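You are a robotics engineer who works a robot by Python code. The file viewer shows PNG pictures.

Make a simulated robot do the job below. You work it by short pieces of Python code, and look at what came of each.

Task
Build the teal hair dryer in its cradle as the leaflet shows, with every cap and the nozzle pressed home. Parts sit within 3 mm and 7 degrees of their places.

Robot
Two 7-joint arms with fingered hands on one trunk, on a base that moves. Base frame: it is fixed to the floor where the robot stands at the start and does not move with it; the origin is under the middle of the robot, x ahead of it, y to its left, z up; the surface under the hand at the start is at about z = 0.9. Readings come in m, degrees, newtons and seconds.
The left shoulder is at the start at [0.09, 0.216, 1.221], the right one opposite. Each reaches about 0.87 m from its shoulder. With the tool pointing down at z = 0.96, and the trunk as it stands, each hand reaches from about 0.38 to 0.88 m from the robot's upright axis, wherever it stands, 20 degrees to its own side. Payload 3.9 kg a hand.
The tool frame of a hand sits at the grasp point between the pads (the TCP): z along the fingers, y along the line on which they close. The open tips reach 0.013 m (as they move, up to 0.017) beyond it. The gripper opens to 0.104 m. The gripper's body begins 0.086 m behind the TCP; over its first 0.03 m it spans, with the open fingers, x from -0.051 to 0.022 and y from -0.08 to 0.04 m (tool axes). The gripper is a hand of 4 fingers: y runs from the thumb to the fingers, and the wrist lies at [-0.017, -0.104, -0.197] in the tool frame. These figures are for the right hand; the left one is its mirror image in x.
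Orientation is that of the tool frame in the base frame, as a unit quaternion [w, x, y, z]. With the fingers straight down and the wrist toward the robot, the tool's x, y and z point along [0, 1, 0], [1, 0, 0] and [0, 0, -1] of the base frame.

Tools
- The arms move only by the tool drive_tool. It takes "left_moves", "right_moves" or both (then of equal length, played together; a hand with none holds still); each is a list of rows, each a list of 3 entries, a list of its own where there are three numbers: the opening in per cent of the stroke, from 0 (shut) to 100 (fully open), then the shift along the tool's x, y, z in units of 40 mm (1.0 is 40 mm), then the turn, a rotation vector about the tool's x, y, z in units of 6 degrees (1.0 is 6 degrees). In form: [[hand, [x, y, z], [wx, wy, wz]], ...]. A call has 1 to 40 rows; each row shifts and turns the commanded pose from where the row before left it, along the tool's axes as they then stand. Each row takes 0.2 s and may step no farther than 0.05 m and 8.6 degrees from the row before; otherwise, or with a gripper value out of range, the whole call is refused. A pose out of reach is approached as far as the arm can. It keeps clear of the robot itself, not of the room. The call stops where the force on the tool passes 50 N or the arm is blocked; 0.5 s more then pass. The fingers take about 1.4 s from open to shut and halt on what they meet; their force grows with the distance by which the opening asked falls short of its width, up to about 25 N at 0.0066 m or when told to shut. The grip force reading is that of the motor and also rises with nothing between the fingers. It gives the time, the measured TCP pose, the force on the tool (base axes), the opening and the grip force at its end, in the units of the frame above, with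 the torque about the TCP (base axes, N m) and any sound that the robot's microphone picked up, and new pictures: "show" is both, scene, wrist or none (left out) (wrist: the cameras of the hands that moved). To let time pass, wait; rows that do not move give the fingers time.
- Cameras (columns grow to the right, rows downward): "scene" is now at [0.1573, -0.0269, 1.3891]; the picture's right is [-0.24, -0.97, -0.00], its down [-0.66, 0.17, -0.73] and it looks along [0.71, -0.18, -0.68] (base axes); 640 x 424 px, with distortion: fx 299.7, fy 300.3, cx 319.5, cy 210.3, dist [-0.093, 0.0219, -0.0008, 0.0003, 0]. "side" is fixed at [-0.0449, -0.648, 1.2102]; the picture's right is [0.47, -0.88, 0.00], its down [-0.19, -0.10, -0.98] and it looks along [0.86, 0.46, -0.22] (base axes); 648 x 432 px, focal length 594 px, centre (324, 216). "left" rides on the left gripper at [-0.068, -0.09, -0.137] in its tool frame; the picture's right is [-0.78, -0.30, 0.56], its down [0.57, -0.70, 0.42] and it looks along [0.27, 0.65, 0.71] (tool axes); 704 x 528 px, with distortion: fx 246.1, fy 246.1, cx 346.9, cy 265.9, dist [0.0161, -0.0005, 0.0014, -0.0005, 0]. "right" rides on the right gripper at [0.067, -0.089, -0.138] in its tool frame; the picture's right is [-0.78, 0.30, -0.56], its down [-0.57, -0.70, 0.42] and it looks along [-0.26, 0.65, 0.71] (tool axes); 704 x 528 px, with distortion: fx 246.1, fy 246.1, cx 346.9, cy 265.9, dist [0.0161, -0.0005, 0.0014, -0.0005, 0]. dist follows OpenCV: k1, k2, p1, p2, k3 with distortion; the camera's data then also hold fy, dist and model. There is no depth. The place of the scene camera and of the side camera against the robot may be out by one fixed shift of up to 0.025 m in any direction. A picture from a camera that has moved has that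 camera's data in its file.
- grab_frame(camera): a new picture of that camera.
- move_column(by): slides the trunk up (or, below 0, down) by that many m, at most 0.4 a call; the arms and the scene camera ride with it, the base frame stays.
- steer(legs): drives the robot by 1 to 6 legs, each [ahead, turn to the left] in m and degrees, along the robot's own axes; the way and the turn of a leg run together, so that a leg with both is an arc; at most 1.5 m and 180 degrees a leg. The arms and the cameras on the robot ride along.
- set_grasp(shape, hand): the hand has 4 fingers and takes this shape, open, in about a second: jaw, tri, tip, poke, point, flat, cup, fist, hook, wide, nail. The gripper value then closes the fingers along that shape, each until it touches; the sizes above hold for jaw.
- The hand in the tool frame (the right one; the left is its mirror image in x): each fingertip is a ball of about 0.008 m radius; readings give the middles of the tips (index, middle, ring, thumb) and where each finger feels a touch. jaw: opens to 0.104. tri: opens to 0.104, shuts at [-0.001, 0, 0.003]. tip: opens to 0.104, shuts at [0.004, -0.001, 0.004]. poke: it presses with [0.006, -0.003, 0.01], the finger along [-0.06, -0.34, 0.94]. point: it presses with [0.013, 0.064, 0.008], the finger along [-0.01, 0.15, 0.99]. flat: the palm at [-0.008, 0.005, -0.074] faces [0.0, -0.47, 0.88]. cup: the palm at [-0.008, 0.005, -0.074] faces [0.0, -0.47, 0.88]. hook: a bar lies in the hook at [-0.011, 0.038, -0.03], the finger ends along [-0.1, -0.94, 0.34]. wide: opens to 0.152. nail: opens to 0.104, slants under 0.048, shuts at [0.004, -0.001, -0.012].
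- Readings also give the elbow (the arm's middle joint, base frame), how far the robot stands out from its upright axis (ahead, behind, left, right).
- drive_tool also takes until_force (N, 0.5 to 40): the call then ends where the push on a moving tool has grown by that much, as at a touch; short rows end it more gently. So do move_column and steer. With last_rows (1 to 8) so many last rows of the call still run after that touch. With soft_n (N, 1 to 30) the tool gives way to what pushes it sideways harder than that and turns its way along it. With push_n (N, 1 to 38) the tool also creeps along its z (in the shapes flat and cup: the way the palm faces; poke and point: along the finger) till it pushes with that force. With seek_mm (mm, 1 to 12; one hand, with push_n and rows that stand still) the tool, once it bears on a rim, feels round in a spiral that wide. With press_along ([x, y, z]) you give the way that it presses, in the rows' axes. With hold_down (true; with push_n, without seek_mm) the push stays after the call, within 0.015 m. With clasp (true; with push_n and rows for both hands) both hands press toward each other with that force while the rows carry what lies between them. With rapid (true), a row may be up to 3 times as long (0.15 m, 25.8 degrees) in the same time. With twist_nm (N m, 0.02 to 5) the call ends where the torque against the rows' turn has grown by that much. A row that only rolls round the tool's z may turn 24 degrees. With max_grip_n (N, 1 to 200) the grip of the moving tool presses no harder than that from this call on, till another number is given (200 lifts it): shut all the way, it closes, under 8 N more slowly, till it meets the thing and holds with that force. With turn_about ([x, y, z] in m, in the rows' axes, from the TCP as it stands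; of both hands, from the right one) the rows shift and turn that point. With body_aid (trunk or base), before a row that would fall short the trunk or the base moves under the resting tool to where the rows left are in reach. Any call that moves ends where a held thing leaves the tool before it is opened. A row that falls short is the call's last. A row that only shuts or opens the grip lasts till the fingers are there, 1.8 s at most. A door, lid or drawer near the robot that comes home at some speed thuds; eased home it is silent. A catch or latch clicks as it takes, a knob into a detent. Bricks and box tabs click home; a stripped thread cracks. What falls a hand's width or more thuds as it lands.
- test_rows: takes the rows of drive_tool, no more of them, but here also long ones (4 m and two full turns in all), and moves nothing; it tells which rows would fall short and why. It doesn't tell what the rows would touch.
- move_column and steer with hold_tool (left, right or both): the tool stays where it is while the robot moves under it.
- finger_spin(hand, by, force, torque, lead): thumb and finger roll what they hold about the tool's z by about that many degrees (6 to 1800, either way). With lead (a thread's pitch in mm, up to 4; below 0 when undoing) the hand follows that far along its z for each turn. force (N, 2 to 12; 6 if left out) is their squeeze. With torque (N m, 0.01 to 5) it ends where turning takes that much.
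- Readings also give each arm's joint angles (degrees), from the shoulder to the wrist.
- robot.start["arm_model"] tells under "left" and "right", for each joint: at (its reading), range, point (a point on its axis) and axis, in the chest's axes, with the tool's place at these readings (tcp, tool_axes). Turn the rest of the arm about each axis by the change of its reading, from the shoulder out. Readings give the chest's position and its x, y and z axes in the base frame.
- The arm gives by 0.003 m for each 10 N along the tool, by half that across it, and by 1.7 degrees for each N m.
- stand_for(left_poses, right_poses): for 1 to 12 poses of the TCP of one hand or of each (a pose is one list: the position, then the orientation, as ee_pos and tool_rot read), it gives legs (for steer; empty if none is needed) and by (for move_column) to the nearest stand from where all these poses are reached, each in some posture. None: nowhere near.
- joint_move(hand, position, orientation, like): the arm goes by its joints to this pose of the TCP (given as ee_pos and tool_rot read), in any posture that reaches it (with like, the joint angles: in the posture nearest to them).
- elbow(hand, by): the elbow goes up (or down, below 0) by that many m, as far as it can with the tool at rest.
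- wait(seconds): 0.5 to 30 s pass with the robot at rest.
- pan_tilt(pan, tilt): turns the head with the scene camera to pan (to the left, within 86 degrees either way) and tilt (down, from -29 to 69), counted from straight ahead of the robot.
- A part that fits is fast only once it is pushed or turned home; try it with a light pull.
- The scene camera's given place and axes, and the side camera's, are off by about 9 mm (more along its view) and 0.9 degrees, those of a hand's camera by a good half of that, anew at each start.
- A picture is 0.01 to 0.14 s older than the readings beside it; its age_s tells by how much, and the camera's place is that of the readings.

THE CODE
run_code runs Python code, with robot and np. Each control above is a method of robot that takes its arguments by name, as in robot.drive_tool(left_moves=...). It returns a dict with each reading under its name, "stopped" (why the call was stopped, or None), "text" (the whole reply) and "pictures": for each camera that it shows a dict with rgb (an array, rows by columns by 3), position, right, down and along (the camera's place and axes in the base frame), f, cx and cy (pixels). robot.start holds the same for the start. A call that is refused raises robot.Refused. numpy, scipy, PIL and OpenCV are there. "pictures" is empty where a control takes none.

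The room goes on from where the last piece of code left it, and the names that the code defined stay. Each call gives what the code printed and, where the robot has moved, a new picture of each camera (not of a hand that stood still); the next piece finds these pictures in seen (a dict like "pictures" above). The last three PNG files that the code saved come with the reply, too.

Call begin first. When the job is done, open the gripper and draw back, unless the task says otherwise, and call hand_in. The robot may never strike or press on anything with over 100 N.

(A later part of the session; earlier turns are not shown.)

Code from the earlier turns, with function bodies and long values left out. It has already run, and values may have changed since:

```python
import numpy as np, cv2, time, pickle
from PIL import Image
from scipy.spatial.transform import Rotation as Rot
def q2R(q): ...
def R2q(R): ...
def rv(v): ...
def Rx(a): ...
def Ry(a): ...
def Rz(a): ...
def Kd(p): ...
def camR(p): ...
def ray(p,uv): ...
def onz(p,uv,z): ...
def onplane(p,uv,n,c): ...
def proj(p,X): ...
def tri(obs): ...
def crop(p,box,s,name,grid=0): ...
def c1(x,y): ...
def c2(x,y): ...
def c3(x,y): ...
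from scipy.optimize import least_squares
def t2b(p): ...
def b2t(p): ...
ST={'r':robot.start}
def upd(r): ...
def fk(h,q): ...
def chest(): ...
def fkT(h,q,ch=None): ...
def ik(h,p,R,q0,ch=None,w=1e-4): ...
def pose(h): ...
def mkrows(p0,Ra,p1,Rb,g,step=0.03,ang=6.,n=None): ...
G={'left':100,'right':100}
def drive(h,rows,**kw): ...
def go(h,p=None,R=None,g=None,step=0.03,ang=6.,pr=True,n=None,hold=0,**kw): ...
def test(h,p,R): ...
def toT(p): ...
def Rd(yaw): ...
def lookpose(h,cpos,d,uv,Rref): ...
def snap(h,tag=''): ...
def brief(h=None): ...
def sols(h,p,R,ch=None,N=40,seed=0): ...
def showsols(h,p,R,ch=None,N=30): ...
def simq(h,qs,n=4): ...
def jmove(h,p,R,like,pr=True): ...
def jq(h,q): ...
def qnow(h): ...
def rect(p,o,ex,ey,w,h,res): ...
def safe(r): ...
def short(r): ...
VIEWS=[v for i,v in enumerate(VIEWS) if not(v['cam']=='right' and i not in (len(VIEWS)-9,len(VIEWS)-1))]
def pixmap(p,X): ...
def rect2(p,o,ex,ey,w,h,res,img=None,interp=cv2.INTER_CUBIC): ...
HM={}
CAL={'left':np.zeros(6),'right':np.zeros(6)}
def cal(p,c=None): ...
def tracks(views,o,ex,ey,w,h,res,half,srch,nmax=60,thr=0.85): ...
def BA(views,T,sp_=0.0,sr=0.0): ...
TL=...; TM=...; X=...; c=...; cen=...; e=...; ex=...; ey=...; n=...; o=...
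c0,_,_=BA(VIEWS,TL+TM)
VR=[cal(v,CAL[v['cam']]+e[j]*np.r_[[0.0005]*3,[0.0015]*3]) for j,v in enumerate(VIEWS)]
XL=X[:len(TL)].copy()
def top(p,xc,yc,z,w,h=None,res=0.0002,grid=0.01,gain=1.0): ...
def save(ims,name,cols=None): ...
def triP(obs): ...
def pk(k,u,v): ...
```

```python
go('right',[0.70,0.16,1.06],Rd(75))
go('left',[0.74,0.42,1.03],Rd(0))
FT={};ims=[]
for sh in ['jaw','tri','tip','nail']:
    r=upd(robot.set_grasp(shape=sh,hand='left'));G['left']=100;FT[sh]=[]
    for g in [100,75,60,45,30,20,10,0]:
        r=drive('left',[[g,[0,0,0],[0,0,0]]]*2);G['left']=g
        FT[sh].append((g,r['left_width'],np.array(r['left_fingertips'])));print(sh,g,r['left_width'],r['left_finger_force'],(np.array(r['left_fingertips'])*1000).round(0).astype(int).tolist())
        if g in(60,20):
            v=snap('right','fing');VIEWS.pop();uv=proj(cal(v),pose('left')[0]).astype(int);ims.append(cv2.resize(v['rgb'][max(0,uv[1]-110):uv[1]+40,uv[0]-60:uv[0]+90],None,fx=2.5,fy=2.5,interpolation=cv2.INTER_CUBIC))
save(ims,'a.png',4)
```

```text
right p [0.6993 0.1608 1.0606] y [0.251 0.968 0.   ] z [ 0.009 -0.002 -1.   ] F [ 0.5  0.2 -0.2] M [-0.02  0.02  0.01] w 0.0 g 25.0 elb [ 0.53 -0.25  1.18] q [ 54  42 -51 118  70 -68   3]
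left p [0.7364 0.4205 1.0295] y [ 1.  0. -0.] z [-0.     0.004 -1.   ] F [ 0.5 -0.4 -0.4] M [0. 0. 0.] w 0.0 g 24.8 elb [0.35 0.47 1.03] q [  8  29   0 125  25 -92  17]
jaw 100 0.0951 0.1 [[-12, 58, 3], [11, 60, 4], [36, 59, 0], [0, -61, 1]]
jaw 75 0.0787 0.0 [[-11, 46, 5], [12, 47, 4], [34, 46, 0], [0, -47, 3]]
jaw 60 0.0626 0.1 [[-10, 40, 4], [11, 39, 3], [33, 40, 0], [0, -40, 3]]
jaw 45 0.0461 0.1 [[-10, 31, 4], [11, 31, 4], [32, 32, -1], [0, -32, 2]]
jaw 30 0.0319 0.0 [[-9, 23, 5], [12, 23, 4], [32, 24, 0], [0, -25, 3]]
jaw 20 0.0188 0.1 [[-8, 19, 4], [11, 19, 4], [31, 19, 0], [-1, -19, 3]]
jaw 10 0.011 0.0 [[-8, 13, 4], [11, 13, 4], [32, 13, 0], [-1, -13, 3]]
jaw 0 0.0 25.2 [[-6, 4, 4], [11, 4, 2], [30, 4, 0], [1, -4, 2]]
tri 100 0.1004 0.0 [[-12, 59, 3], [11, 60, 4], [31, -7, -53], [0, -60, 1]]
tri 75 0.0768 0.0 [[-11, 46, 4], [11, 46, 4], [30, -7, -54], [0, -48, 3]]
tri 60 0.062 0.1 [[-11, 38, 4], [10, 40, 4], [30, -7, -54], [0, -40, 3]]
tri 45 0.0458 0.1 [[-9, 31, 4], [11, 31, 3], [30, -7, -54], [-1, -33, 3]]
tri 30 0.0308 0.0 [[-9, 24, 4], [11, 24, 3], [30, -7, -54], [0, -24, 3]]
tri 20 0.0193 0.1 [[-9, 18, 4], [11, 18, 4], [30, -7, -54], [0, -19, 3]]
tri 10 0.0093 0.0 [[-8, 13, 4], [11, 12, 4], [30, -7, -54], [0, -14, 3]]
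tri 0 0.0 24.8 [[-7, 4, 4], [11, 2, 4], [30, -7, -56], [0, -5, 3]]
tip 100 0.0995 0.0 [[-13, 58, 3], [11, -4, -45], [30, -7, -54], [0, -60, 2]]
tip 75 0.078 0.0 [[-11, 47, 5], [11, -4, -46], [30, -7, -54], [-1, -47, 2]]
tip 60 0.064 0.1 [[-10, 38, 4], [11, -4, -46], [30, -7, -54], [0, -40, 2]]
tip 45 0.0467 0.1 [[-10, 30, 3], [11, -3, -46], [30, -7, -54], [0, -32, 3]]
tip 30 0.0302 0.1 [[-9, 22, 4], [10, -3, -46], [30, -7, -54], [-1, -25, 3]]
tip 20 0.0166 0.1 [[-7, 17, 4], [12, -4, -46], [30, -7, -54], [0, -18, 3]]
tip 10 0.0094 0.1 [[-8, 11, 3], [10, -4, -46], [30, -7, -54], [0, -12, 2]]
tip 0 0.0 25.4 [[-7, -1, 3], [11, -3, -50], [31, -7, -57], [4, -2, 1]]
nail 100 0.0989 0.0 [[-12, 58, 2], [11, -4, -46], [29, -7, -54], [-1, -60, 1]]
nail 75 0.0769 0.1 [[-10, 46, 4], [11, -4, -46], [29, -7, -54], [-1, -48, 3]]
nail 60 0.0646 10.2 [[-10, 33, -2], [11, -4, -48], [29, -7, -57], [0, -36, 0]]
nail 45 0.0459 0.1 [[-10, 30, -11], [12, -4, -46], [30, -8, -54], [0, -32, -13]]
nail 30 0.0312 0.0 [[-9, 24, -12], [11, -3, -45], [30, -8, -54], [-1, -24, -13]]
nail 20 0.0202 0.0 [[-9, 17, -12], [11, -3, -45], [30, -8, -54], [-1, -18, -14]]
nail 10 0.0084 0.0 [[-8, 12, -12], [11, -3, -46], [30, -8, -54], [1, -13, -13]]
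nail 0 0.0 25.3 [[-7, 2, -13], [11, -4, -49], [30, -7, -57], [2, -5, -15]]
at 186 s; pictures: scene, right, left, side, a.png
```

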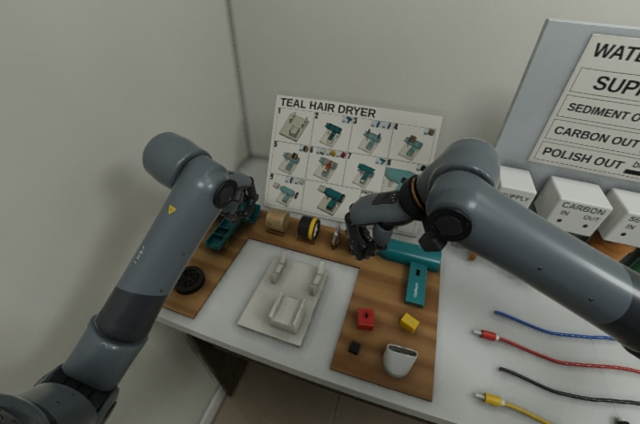

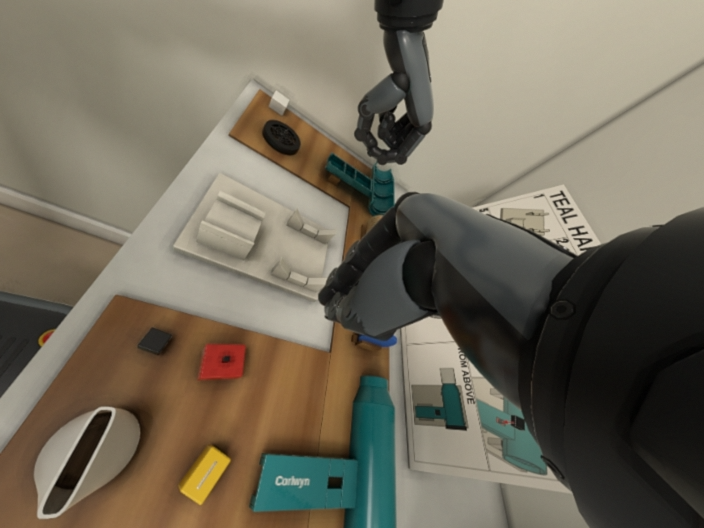

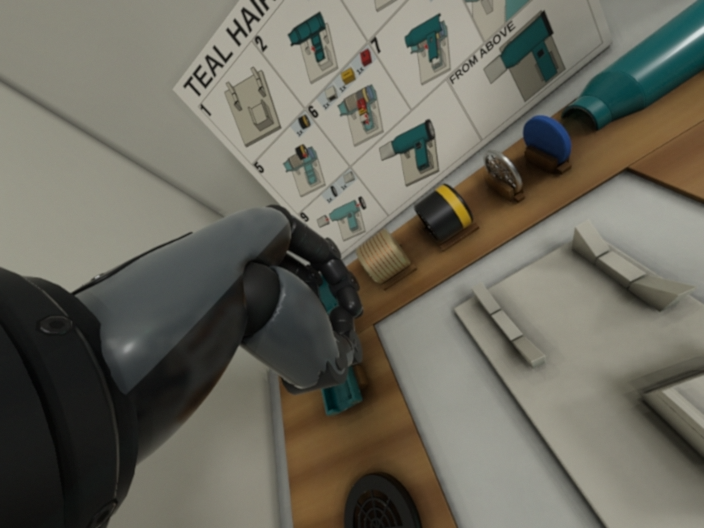

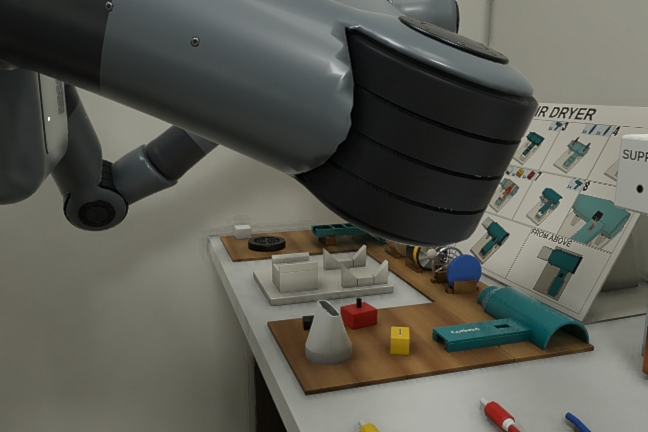

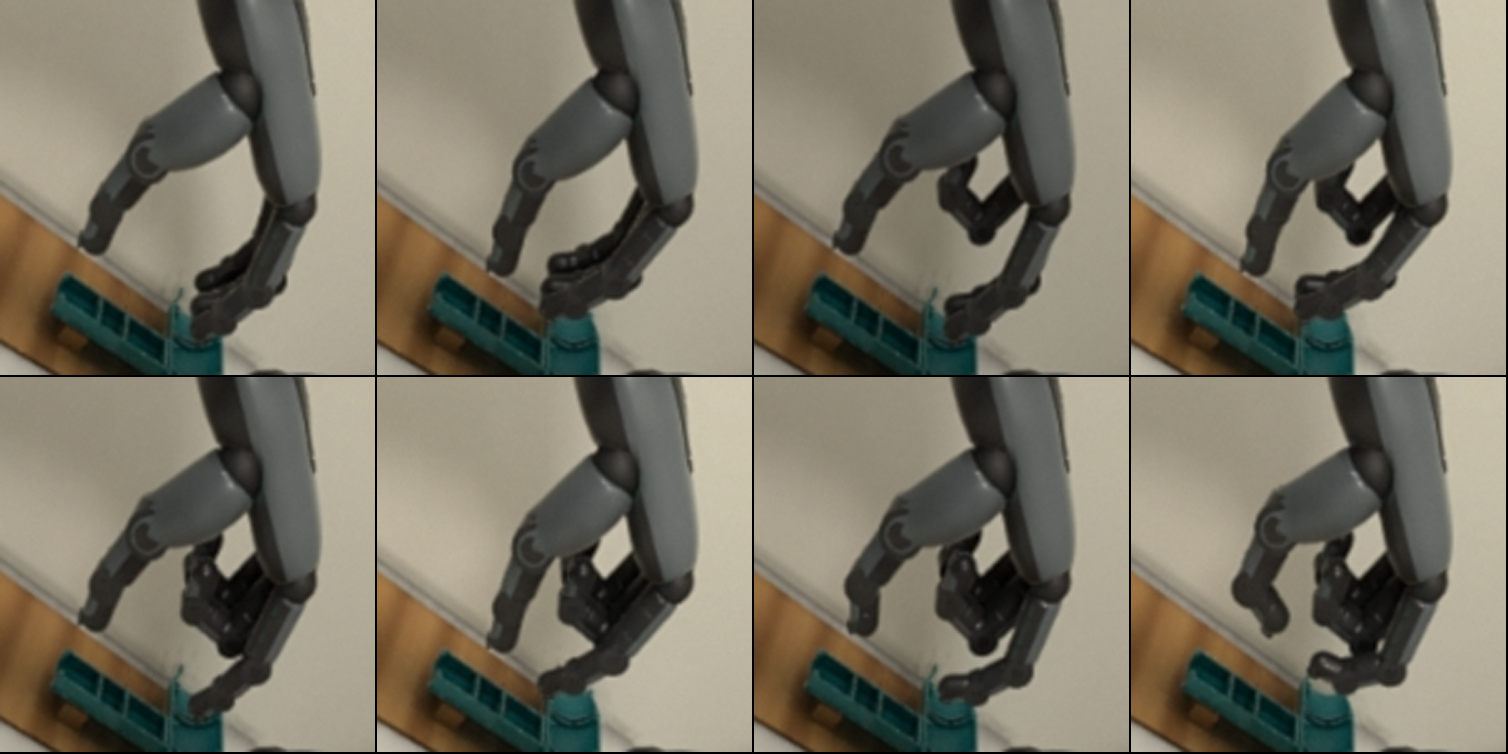

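```python
src=r'''
NOM={}
for h in ['left','right']:
    vs=[v for v in VIEWS if v['cam']==h]
    NOM[h]=(np.mean([v['tR'].T@(v['position']-v['tp']) for v in vs],0),Rot.from_matrix([v['tR'].T@camR(v) for v in vs]).mean().as_matrix())
def toolof(v):
    h=v['cam'];c=CAL[h];C=camR(v)@Rot.from_rotvec(c[3:]).as_matrix().T;pos=v['position']-C@c[:3]
    R=C@NOM[h][1].T;return pos-R@NOM[h][0],R
def camof(h,p,R,like):
    q=dict(like);q['cam']=h;q['position']=p+R@NOM[h][0];q['right'],q['down'],q['along']=(R@NOM[h][1]).T;return cal(q)
LP=(o.copy(),ex.copy(),ey.copy(),0.5,0.33,0.0005)
acc=0;ws=0
for v in VR:
    im=cv2.cvtColor(rect2(v,*LP),cv2.COLOR_RGB2GRAY).astype('f4');m=rect2(v,*LP,HM[v['cam']],cv2.INTER_NEAREST)
    uu,vv=np.meshgrid(np.arange(im.shape[1]),np.arange(im.shape[0]));Xg=LP[0]+uu[...,None]*LP[5]*LP[1]+vv[...,None]*LP[5]*LP[2]
    U=pixmap(v,Xg);s=np.minimum(np.linalg.norm(np.gradient(U,axis=0),axis=-1),np.linalg.norm(np.gradient(U,axis=1),axis=-1))
    w=np.minimum(s,.8)**4*np.minimum(cv2.distanceTransform(m,cv2.DIST_L2,3)/30,1)
    if (m>0).sum()>1000: acc=acc+w*im/np.percentile(im[m>0],70)*150;ws=ws+w
MOS=cv2.GaussianBlur((acc/(ws+1e-9)).astype('f4'),(0,0),1.5)
LPT=[(int(round((x-LP[0])@LP[1]/LP[5])),int(round((x-LP[0])@LP[2]/LP[5]))) for x in XL]
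def loc(v,pr=False):
    h=v['cam'];q=cal(v);pe=camof(h,v['tp'],v['tR'],v)
    q['position']=(q['position']+pe['position'])/2
    I=cv2.GaussianBlur(cv2.cvtColor(rect2(q,*LP),cv2.COLOR_RGB2GRAY).astype('f4'),(0,0),1.5)
    M=cv2.erode(rect2(q,*LP,HM[h],cv2.INTER_NEAREST),np.ones((37,37),np.uint8),borderValue=0);Xs=[];us=[];hf=18;sr=9
    for x,y in LPT:
        if not(hf+sr<x<I.shape[1]-hf-sr-1 and hf+sr<y<I.shape[0]-hf-sr-1) or not M[y,x]: continue
        c=cv2.matchTemplate(I[y-hf-sr:y+hf+sr+1,x-hf-sr:x+hf+sr+1],MOS[y-hf:y+hf+1,x-hf:x+hf+1],cv2.TM_CCOEFF_NORMED);b,a=np.unravel_index(c.argmax(),c.shape)
        if c[b,a]<0.88 or a in(0,2*sr) or b in(0,2*sr): continue
        g=np.array([c[b,a+1]-c[b,a-1],c[b+1,a]-c[b-1,a]])/2;hxy=(c[b+1,a+1]+c[b-1,a-1]-c[b+1,a-1]-c[b-1,a+1])/4
        H=np.array([[c[b,a+1]+c[b,a-1]-2*c[b,a],hxy],[hxy,c[b+1,a]+c[b-1,a]-2*c[b,a]]])
        if np.linalg.eigvalsh(H).max()>-1e-3: continue
        dd=-np.linalg.solve(H,g)
        Xs.append(LP[0]+LP[5]*(x*LP[1]+y*LP[2]));us.append(pixmap(q,LP[0]+LP[5]*((x+a-sr+dd[0])*LP[1]+(y+b-sr+dd[1])*LP[2])))
    q['n']=len(Xs)
    if len(Xs)>=4:
        Xs=np.array(Xs);us=np.array(us);sc=np.r_[[0.00045]*3,[0.001]*3]
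        s=least_squares(lambda e:np.r_[((pixmap(cal(q,e*sc),Xs)-us)/0.3).ravel(),e],np.zeros(6),loss='soft_l1')
        q=cal(q,s.x*sc)
        if pr: print('loc',h,len(Xs),'res',round(float(np.median(np.abs(s.fun[:-6]))*.3),2),np.round(s.x,1))
    q['tp'],q['tR']=toolof(q);return q
V={}
def look(h,tag=None,pr=False):
    v=snap(h);VIEWS.pop();q=loc(v,pr);q['ft']=np.array(ST['r'][h+'_fingertips']);EST[h]=(ST['r'][h+'_ee_pos'],q['tp'],q['tR'])
    if tag: V[tag]=q
    return q
EST={}
def pose2(h):
    if h in EST and np.abs(np.array(EST[h][0])-ST['r'][h+'_ee_pos']).max()<0.00025: return EST[h][1].copy(),EST[h][2].copy()
    return pose(h)
def go(h,p=None,R=None,g=None,step=0.03,ang=6.,pr=True,n=None,hold=0,**kw):
    p0,Ra=pose2(h)
    if g is not None: G[h]=g
    rows=mkrows(p0,Ra,p0 if p is None else np.array(p,float),Ra if R is None else R,G[h],step,ang,n)
    rows+=[[float(G[h]),[0,0,0],[0,0,0]]]*hold
    for i in range(0,len(rows),40):
        r=drive(h,rows[i:i+40],**kw)
        if short(r): break
    if pr or short(r): brief(h)
    return r
def rel(h,d,**kw): return go(h,pose2(h)[0]+np.array(d,float),**kw)
def errs(h,p,R):
    a,B=pose2(h);return (np.array(p)-a)*1000,np.degrees(Rot.from_matrix(R@B.T).as_rotvec())
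def goP(h,p,R,tol=0.5,it=3,tag=None,**kw):
    for i in range(it):
        r=go(h,p,R,pr=False,**kw);q=look(h,tag);e,a=errs(h,p,R)
        if short(r) or (np.abs(e).max()<tol and np.abs(a).max()<0.35): break
    print(h,'at',np.round(q['tp']*1000,1),'err',np.round(e,1),np.round(a,2),'it',i,'n',q['n'],'F',np.round(b2t(r[h+'_contact_force']),1),'w',r[h+'_width'],'elb',np.round(b2t(r[h+'_elbow']),2));return q
def shape(h,s):
    r=upd(robot.set_grasp(shape=s,hand=h));G[h]=100;return r
def grip(h,g,n=2,**kw):
    G[h]=g;r=drive(h,[[float(g),[0,0,0],[0,0,0]]]*n,**kw);brief(h);print('  tips',(np.array(r[h+'_fingertips'])*1000).round(0).astype(int).tolist());return r
'''
open('h6.py','w').write(src); exec(src)
print(NOM)
Image.fromarray(MOS.clip(0,255).astype('u1')).save('a.png')
shape('left','tri');grip('left',85)
for p in [(0.80,0.48,1.02),(0.802,0.48,1.02),(0.802,0.481,1.02)]:
    r=go('left',p,Rd(-0.8),pr=False);q=look('left',pr=True);print(errs('left',p,Rd(-.8)),np.round((pose('left')[0]-q['tp'])*1000,1))
```

```text
{'left': (array([-0.0681, -0.0892, -0.1372]), array([[-0.7759,  0.5727,  0.2647],
       [-0.2965, -0.7013,  0.6482],
       [ 0.5569,  0.4244,  0.7139]])), 'right': (array([ 0.0675, -0.0887, -0.1384]), array([[-0.7756, -0.5727, -0.2654],
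       [ 0.2962, -0.7016,  0.6481],
       [-0.5574,  0.4241,  0.7138]]))}
left p [0.7363 0.4206 1.0297] y [ 1.  0. -0.] z [-0.     0.004 -1.   ] F [-0.5  1.1  0.4] M [-0.01 -0.02  0.03] w 0.0905 g 0.2 elb [0.35 0.47 1.03] q [  8  29   0 125  25 -93  17]
  tips [[-12, 52, 4], [11, 54, 3], [29, -7, -54], [0, -53, 4]]
loc left 108 res 0.03 [-1.4  2.3 -1.2 -0.1 -1.  -0.3]
(array([-3.1855, -1.0094, -0.9664]), array([ 0.2383,  0.0888, -0.3347])) [ 0.7 -1.7  0.6]
loc left 104 res 0.03 [ 0.4 -0.6 -0.7  0.7 -1.8 -0. ]
(array([ 0.3793, -0.4583,  0.5803]), array([-0.2542, -0.1069,  0.198 ])) [ 0.7  1.2 -1. ]
loc left 108 res 0.03 [-0.7  1.4 -0.7 -0.1 -0.2  0.8]
(array([0.2174, 0.4682, 1.0081]), array([0.232 , 0.0788, 0.1918])) [ 0.9  1.  -0.5]
at 196 s; pictures: scene, left, side, a.png
```

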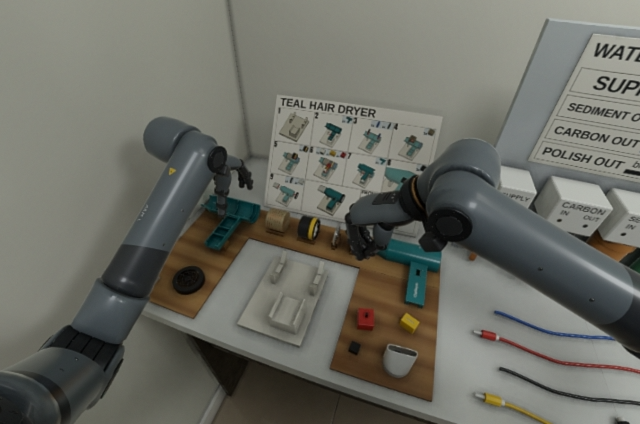

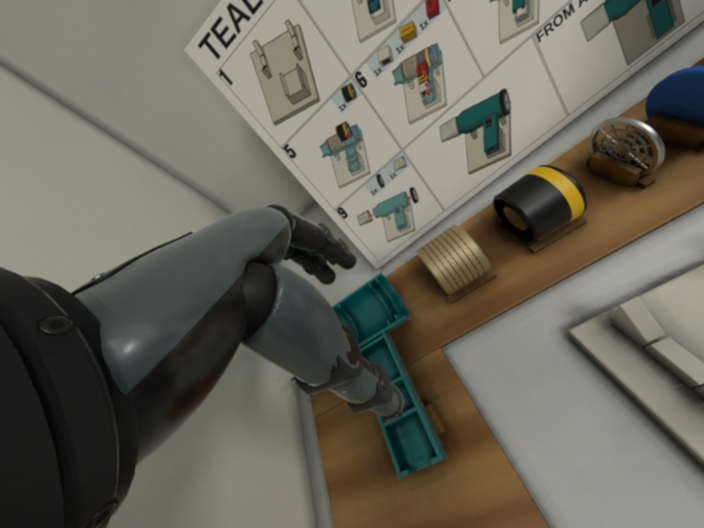

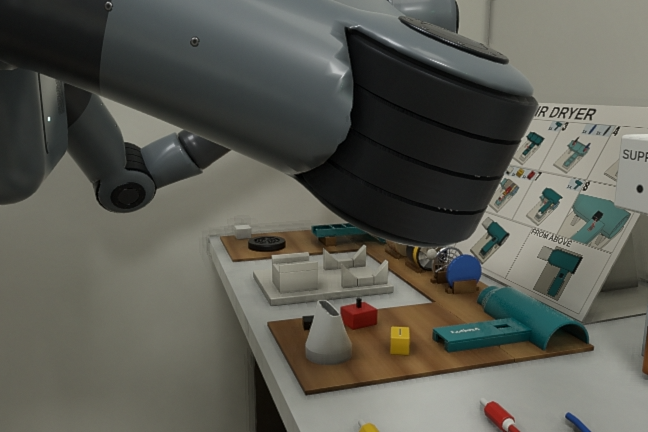

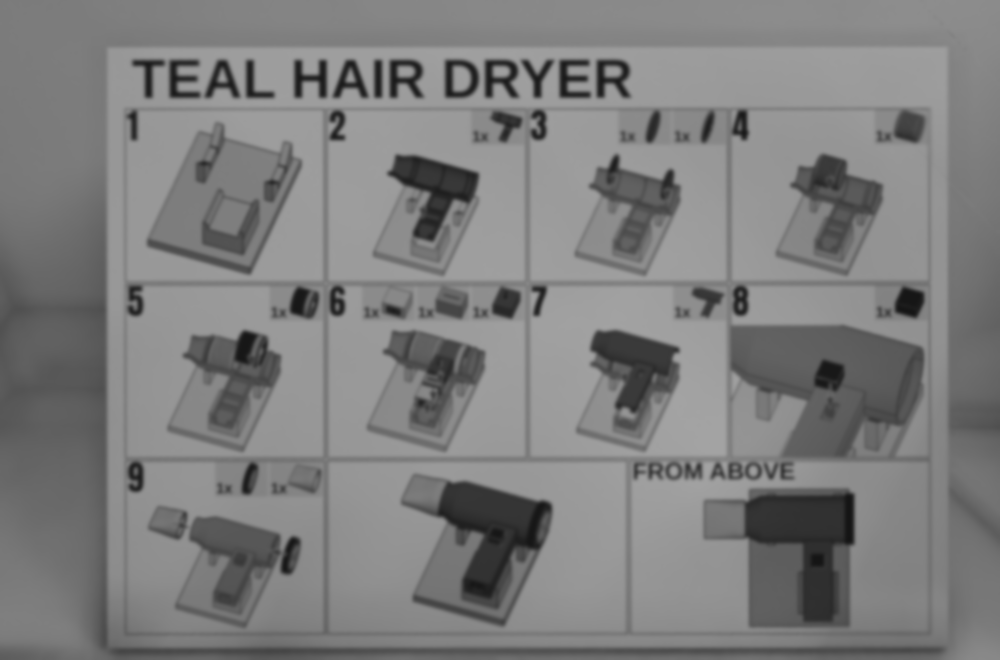

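```python
YAW=-0.8
q=goP('left',(0.87,0.52,0.985),Rd(YAW),tag='s1',it=1)
q=goP('left',(0.80,0.56,0.975),Rd(YAW),tag='s2',it=1)
def topF(p,O,R,xr,yr,z=0,res=0.0002,grid=0.01,gain=1.3,lines=None):
    O=np.array(O,float);o_=O+R@np.array([xr[1],yr[1],z]);a=rect2(p,o_,-R[:,1],-R[:,0],yr[1]-yr[0],xr[1]-xr[0],res)
    a=(255*(a/255.)**(1/gain)).astype('u1');px=lambda x,y:(int(round((yr[1]-y)/res)),int(round((xr[1]-x)/res)))
    if grid:
        xs=np.arange(np.ceil(xr[0]/grid),xr[1]/grid)*grid;ys=np.arange(np.ceil(yr[0]/grid),yr[1]/grid)*grid
        for x in xs:
            cv2.putText(a,'%d'%round(x*1000),(1,px(x,0)[1]+4),0,.4,(255,0,0),1)
            for y in ys: cv2.drawMarker(a,px(x,y),(255,0,0),0,5,1)
        for y in ys: cv2.putText(a,'%d'%round(y*1000),(px(0,y)[0]-10,10),0,.4,(255,0,0),1)
    for L_ in lines or []:
        L_=np.array(L_,float)
        if L_.shape[1]==3:
            c_=R.T@(p['position']-O);L_=c_+(L_-c_)*((z-c_[2])/(L_[:,2]-c_[2]))[:,None]
        cv2.polylines(a,[np.array([((yr[1]-y)/res*16,(xr[1]-x)/res*16) for x,y in L_[:,:2]]).round().astype(np.int32)],False,(255,255,0),1,cv2.LINE_AA,4)
    return a
OS=np.array([0.8537,0.5086,0.9358]);RC=Rz(YAW)
save([topF(V['s1'],OS,RC,(-0.075,0.04),(-0.055,0.115),res=0.00015)],'a.png')
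save([topF(V['s2'],OS,RC,(-0.145,-0.01),(-0.04,0.04),res=0.00015),topF(VR[12],OS,RC,(-0.145,-0.01),(-0.04,0.04),res=0.00015)],'b.png')
```

```text
left at [868.5 518.1 985.5] err [ 1.5  1.9 -0.5] [-0.2  -0.03 -0.2 ] it 0 n 56 F [0.  1.1 0.3] w 0.0903 elb [0.43 0.48 1.07]
left at [801.6 560.8 975.1] err [-1.6 -0.8 -0.1] [0.18 0.13 0.24] it 0 n 39 F [-0.6  0.  -0.2] w 0.0903 elb [0.37 0.5  1.06]
at 203 s; pictures: scene, left, side, a.png, b.png
```

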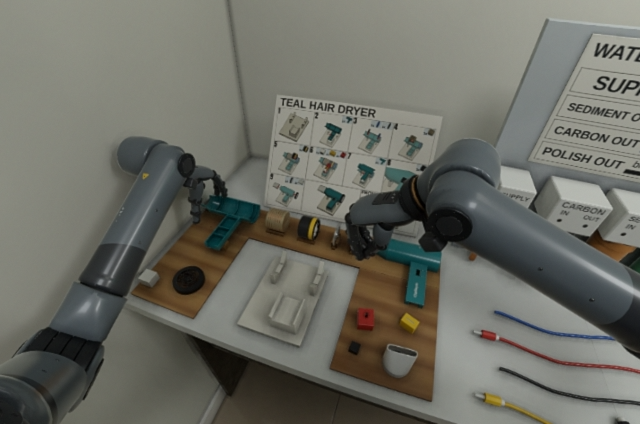

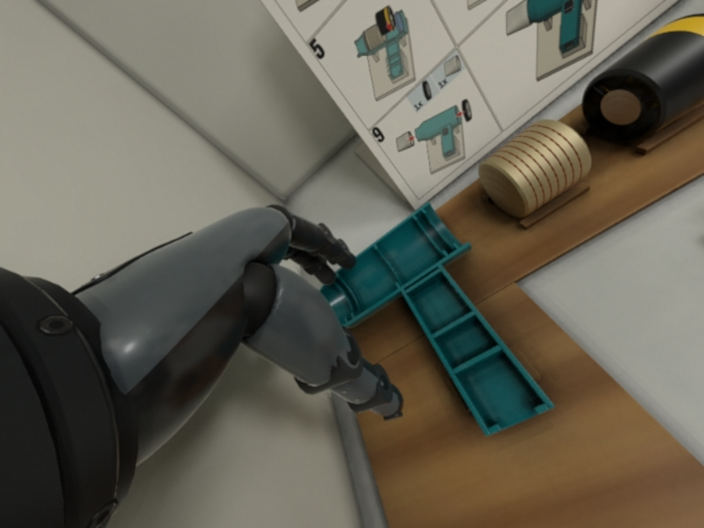

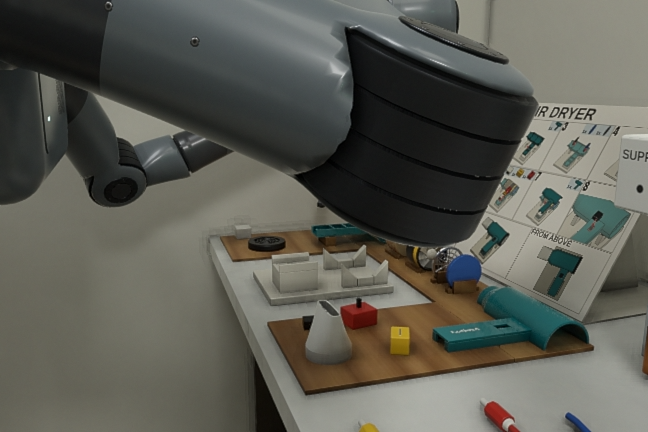

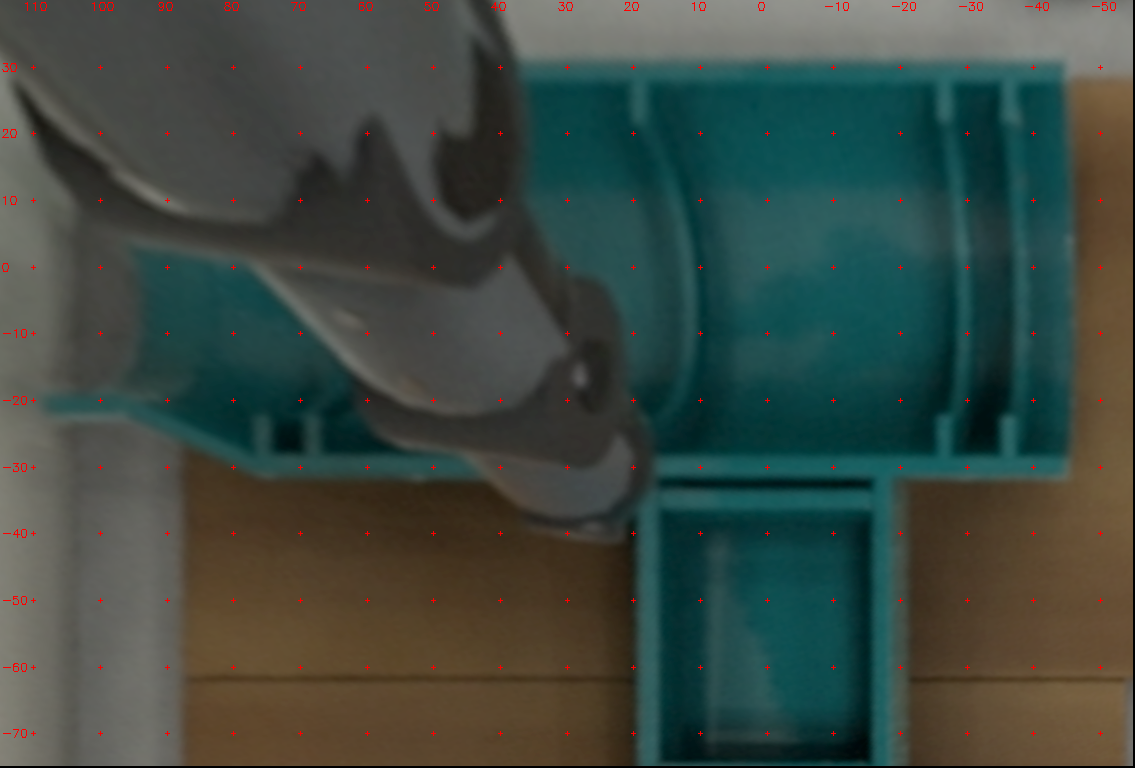

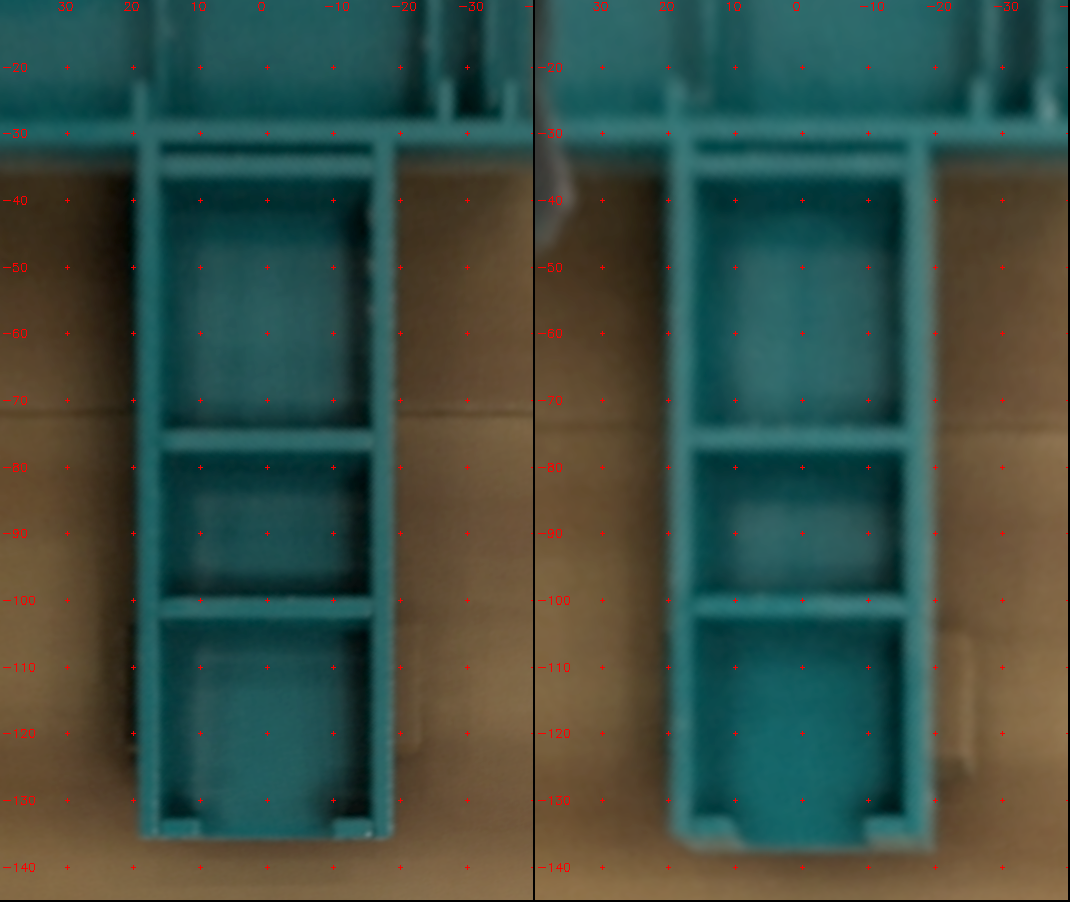

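```python
OS=OS+RC@np.array([-0.0004,0.0003,0])
def P3(*a): return np.array(a,float)/1000
SH=[[(31,-45),(31,76),(22.5,96),(22.5,108.5)],[(-22.5,108.5),(-22.5,96),(-31,76),(-31,19),(-135.3,19),(-135.3,10)],[(-135.3,-10),(-135.3,-19),(-31,-19),(-31,-45),(-28,-45),(-28,74)],[(31,-45),(28,-45),(28,74)]]
for a_,b_ in [(-35.8,-74),(-76.7,-99),(-101.9,-132.3)]: SH.append([(a_,16),(a_,-16),(b_,-16),(b_,16),(a_,16)])
for y_ in [-36.3,-26.7,19,68,75.4]:
    for s_ in(1,-1): SH.append([(28*s_,y_-1.1),(22*s_,y_-1.1),(22*s_,y_+1.1),(28*s_,y_+1.1)])
SH=[np.array(l)/1000 for l in SH]
pg=OS+RC@P3(0,34,-2)
grip('left',76)
goP('left',pg+[0,0,0.035],Rd(YAW),it=2)
r=go('left',pg,Rd(YAW),step=0.006,until_force=4)
q=look('left','s3');print(errs('left',pg,Rd(YAW)))
```

```text
left p [0.8013 0.5589 0.9748] y [ 1.    -0.019  0.001] z [ 0.001 -0.003 -1.   ] F [-0.6  0.1  0.1] M [ 0.02 -0.02 -0.01] w 0.0784 g 0.0 elb [0.37 0.5  1.06] q [ 14  36   9  96  37 -76  -1]
  tips [[-11, 48, 4], [11, 47, 4], [29, -7, -54], [-1, -47, 3]]
left at [852.6 542.7 969.2] err [ 1.1  0.2 -0.4] [0.27 0.09 0.21] it 1 n 43 F [-1.3  0.5  0.7] w 0.0786 elb [0.42 0.49 1.07]
left p [0.8516 0.5427 0.9335] y [ 1.    -0.01  -0.006] z [-0.005  0.002 -1.   ] F [0.  0.7 0.8] M [-0.03  0.01  0.  ] w 0.0786 g 0.1 elb [0.41 0.48 1.06] q [ 22  34   2  83  33 -69  -1]
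(array([ 1.8196, -0.0491, -0.3624]), array([-0.1367, -0.1931, -0.2089]))
at 215 s; pictures: scene, left, side
```

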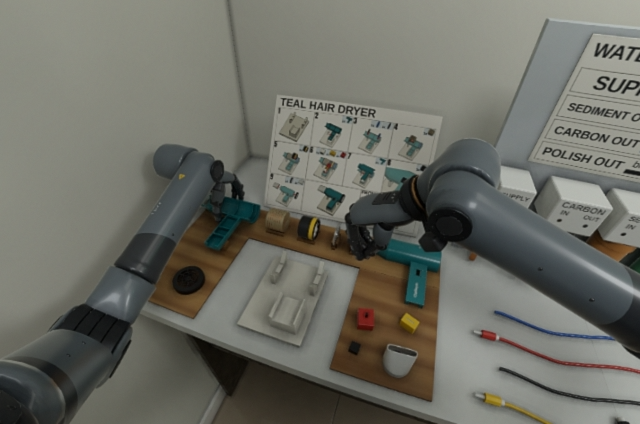

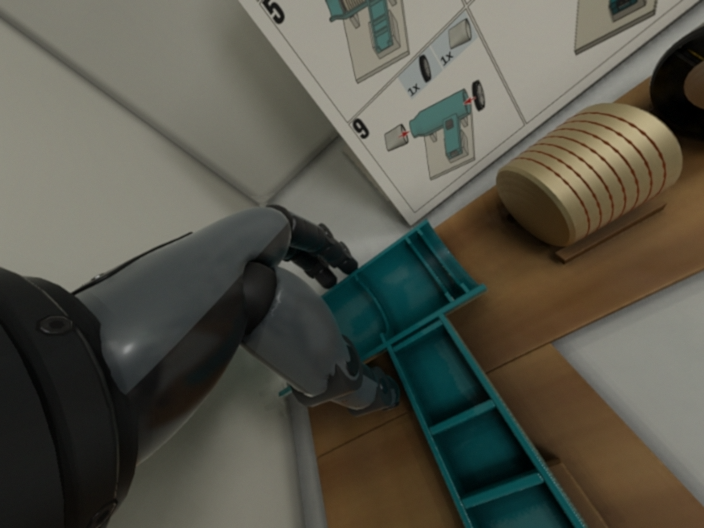

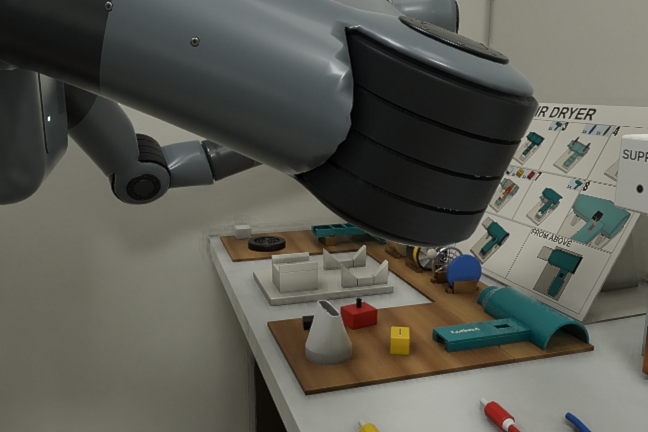

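```python
goP('left',pg,Rd(YAW),it=2)
grip('left',66)
grip('left',0,max_grip_n=12)
q=look('left','s4')
a=topF(q,OS,RC,(-0.12,0.04),(-0.055,0.06),res=0.0002,lines=SH)
rel('left',[0,0,0.025],step=0.006)
q2=look('left','s5');dR=q2['tR']@q['tR'].T;O2=q2['tp']+dR@(OS-q['tp'])
b=topF(q2,O2,dR@RC,(-0.12,0.04),(-0.055,0.06),res=0.0002,lines=SH)
save([a,b],'a.png')
```

```text
left at [853.9 542.6 934.1] err [-0.1  0.3 -0.3] [ 0.31 -0.1   0.22] it 0 n 24 F [0.7 0.6 0.8] w 0.0786 elb [0.42 0.48 1.07]
left p [0.8545 0.5436 0.9332] y [ 1.    -0.017 -0.   ] z [-0.001 -0.006 -1.   ] F [ 0.1 -0.4 -0.6] M [-0.04 -0.02 -0.03] w 0.0676 g 0.1 elb [0.42 0.48 1.07] q [ 22  34   2  82  34 -69  -2]
  tips [[-11, 41, 4], [11, 43, 5], [29, -7, -54], [0, -42, 3]]
left p [0.8546 0.5436 0.9331] y [ 1.    -0.017 -0.   ] z [-0.001 -0.006 -1.   ] F [-0.8  0.8  0.5] M [-0.01 -0.02 -0.01] w 0.0536 g 12.3 elb [0.42 0.48 1.07] q [ 22  34   2  82  34 -69  -2]
  >> None ['left_touch: [[-0.0104, 0.0288, 0.0032], [0.0111, 0.0289, 0.0033], -, [-0.0004, -0.0312, 0.0024]]']
  tips [[-10, 34, 3], [10, 34, 4], [30, -7, -57], [0, -35, 3]]
left p [0.8531 0.5428 0.9572] y [ 1.    -0.019  0.   ] z [ 0.    -0.004 -1.   ] F [ 0.   0.1 -1.5] M [0.02 0.01 0.  ] w 0.0527 g 12.0 elb [0.42 0.49 1.07] q [ 23  35   3  84  35 -72  -1]
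  >> None ['left_touch: [[-0.0103, 0.0277, 0.003], [0.0106, 0.0281, 0.0031], -, [-0.0003, -0.0308, 0.0025]]']
at 225 s; pictures: scene, left, side, a.png
```

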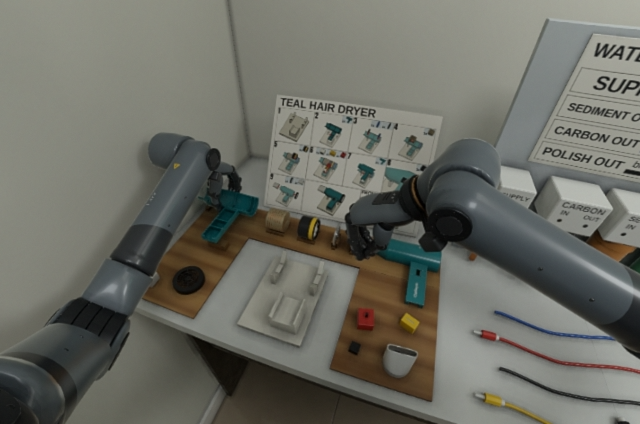

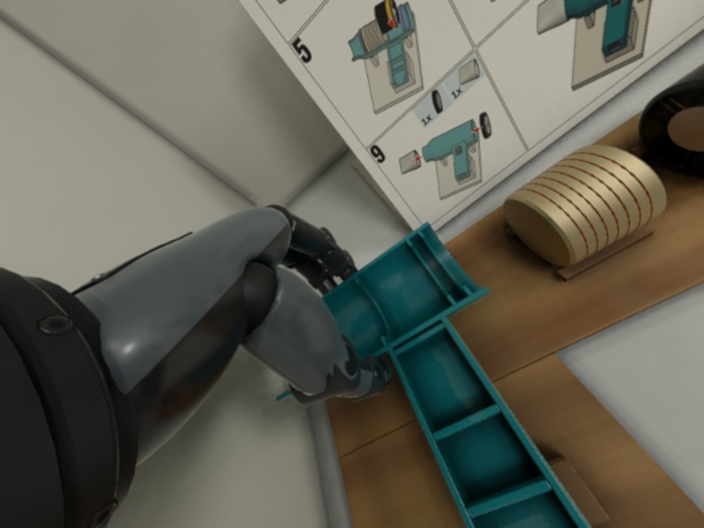

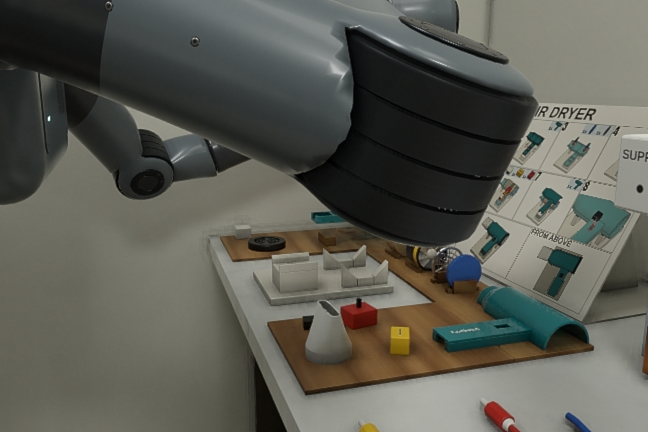

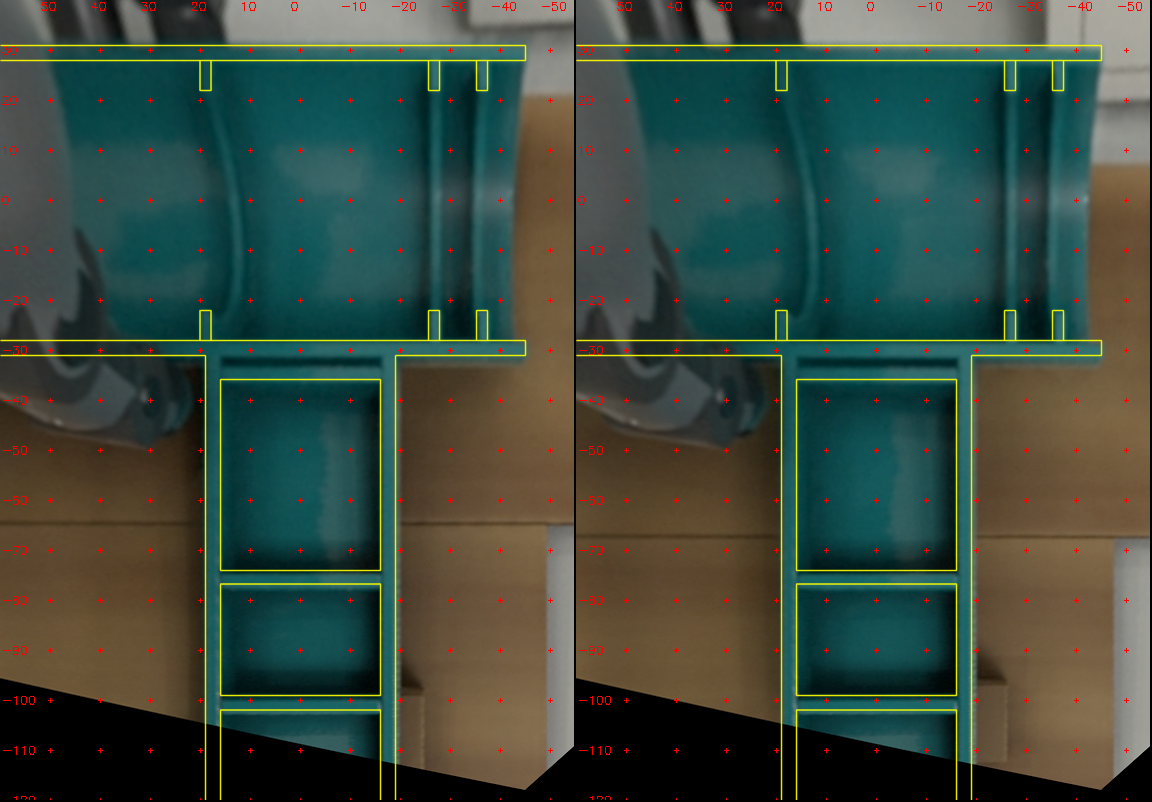

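```python
def hold(q,O,R): return (q['tR'].T@(np.array(O)-q['tp']),q['tR'].T@R)
def toolfor(H,O,R):
    Rt=R@H[1].T;return np.array(O)-Rt@H[0],Rt
def objof(H,q): return q['tp']+q['tR']@H[0],q['tR']@H[1]
H=hold(q,OS,RC)
OC=np.array([0.71475,0.27555,0.9554])
go('right',[0.73,0.11,1.04],Rd(75))
rel('left',[-0.01,-0.005,0.06],step=0.015)
pt,Rt_=toolfor(H,OC,RC)
go('left',pt+[0,0,0.07],Rt_,step=0.02)
q=goP('left',pt+[0,0,0.018],Rt_,step=0.012,tag='s6')
qr=look('right','s7')
O2,R2=objof(H,q)
save([topF(qr,O2,R2,(-0.145,0.04),(-0.055,0.115),res=0.00025,lines=SH),topF(q,OC,RC,(-0.145,0.04),(-0.055,0.115),z=-0.004,res=0.00025)],'a.png')
```

```text
right p [0.7286 0.1092 1.0395] y [ 0.257  0.966 -0.004] z [-0.003 -0.003 -1.   ] F [-0.2  0.1 -0.4] M [0.01 0.05 0.01] w 0.0 g 24.9 elb [ 0.52 -0.28  1.17] q [ 51  47 -48 115  75 -66  -6]
  >> None ['left_touch: [[-0.0106, 0.0288, 0.0027], [0.0105, 0.027, 0.0028], -, [-0.0012, -0.0305, 0.0005]]']
left p [0.8434 0.5376 1.0182] y [ 1.    -0.017  0.001] z [ 0.001 -0.003 -1.   ] F [-0.4  0.  -0.3] M [-0.05 -0.03  0.01] w 0.0528 g 11.7 elb [0.42 0.5  1.08] q [ 24  37   5  91  36 -80   2]
  >> None ['left_touch: [[-0.0099, 0.0279, 0.0031], [0.0106, 0.0283, 0.0031], -, [-0.0002, -0.0314, 0.0001]]']
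left p [0.7166 0.3089 1.0238] y [ 1.    -0.015 -0.002] z [-0.002 -0.004 -1.   ] F [ 0.9  1.  -0.9] M [ 0.01 -0.03  0.02] w 0.0531 g 12.1 elb [0.35 0.44 1.01] q [  9  24 -16 131  12 -96  29]
  >> None ['left_touch: [[-0.0105, 0.0293, 0.0029], [0.0104, 0.0283, 0.0032], -, [-0.0002, -0.0312, 0.0006]]']
left at [715.2 309.7 970.6] err [ 0.3 -0.3  0.3] [-0.06 -0.08 -0.1 ] it 0 n 140 F [-0.3  0.1 -0.9] w 0.0528 elb [0.32 0.43 1.01]
at 238 s; pictures: scene, right, left, side, a.png
```

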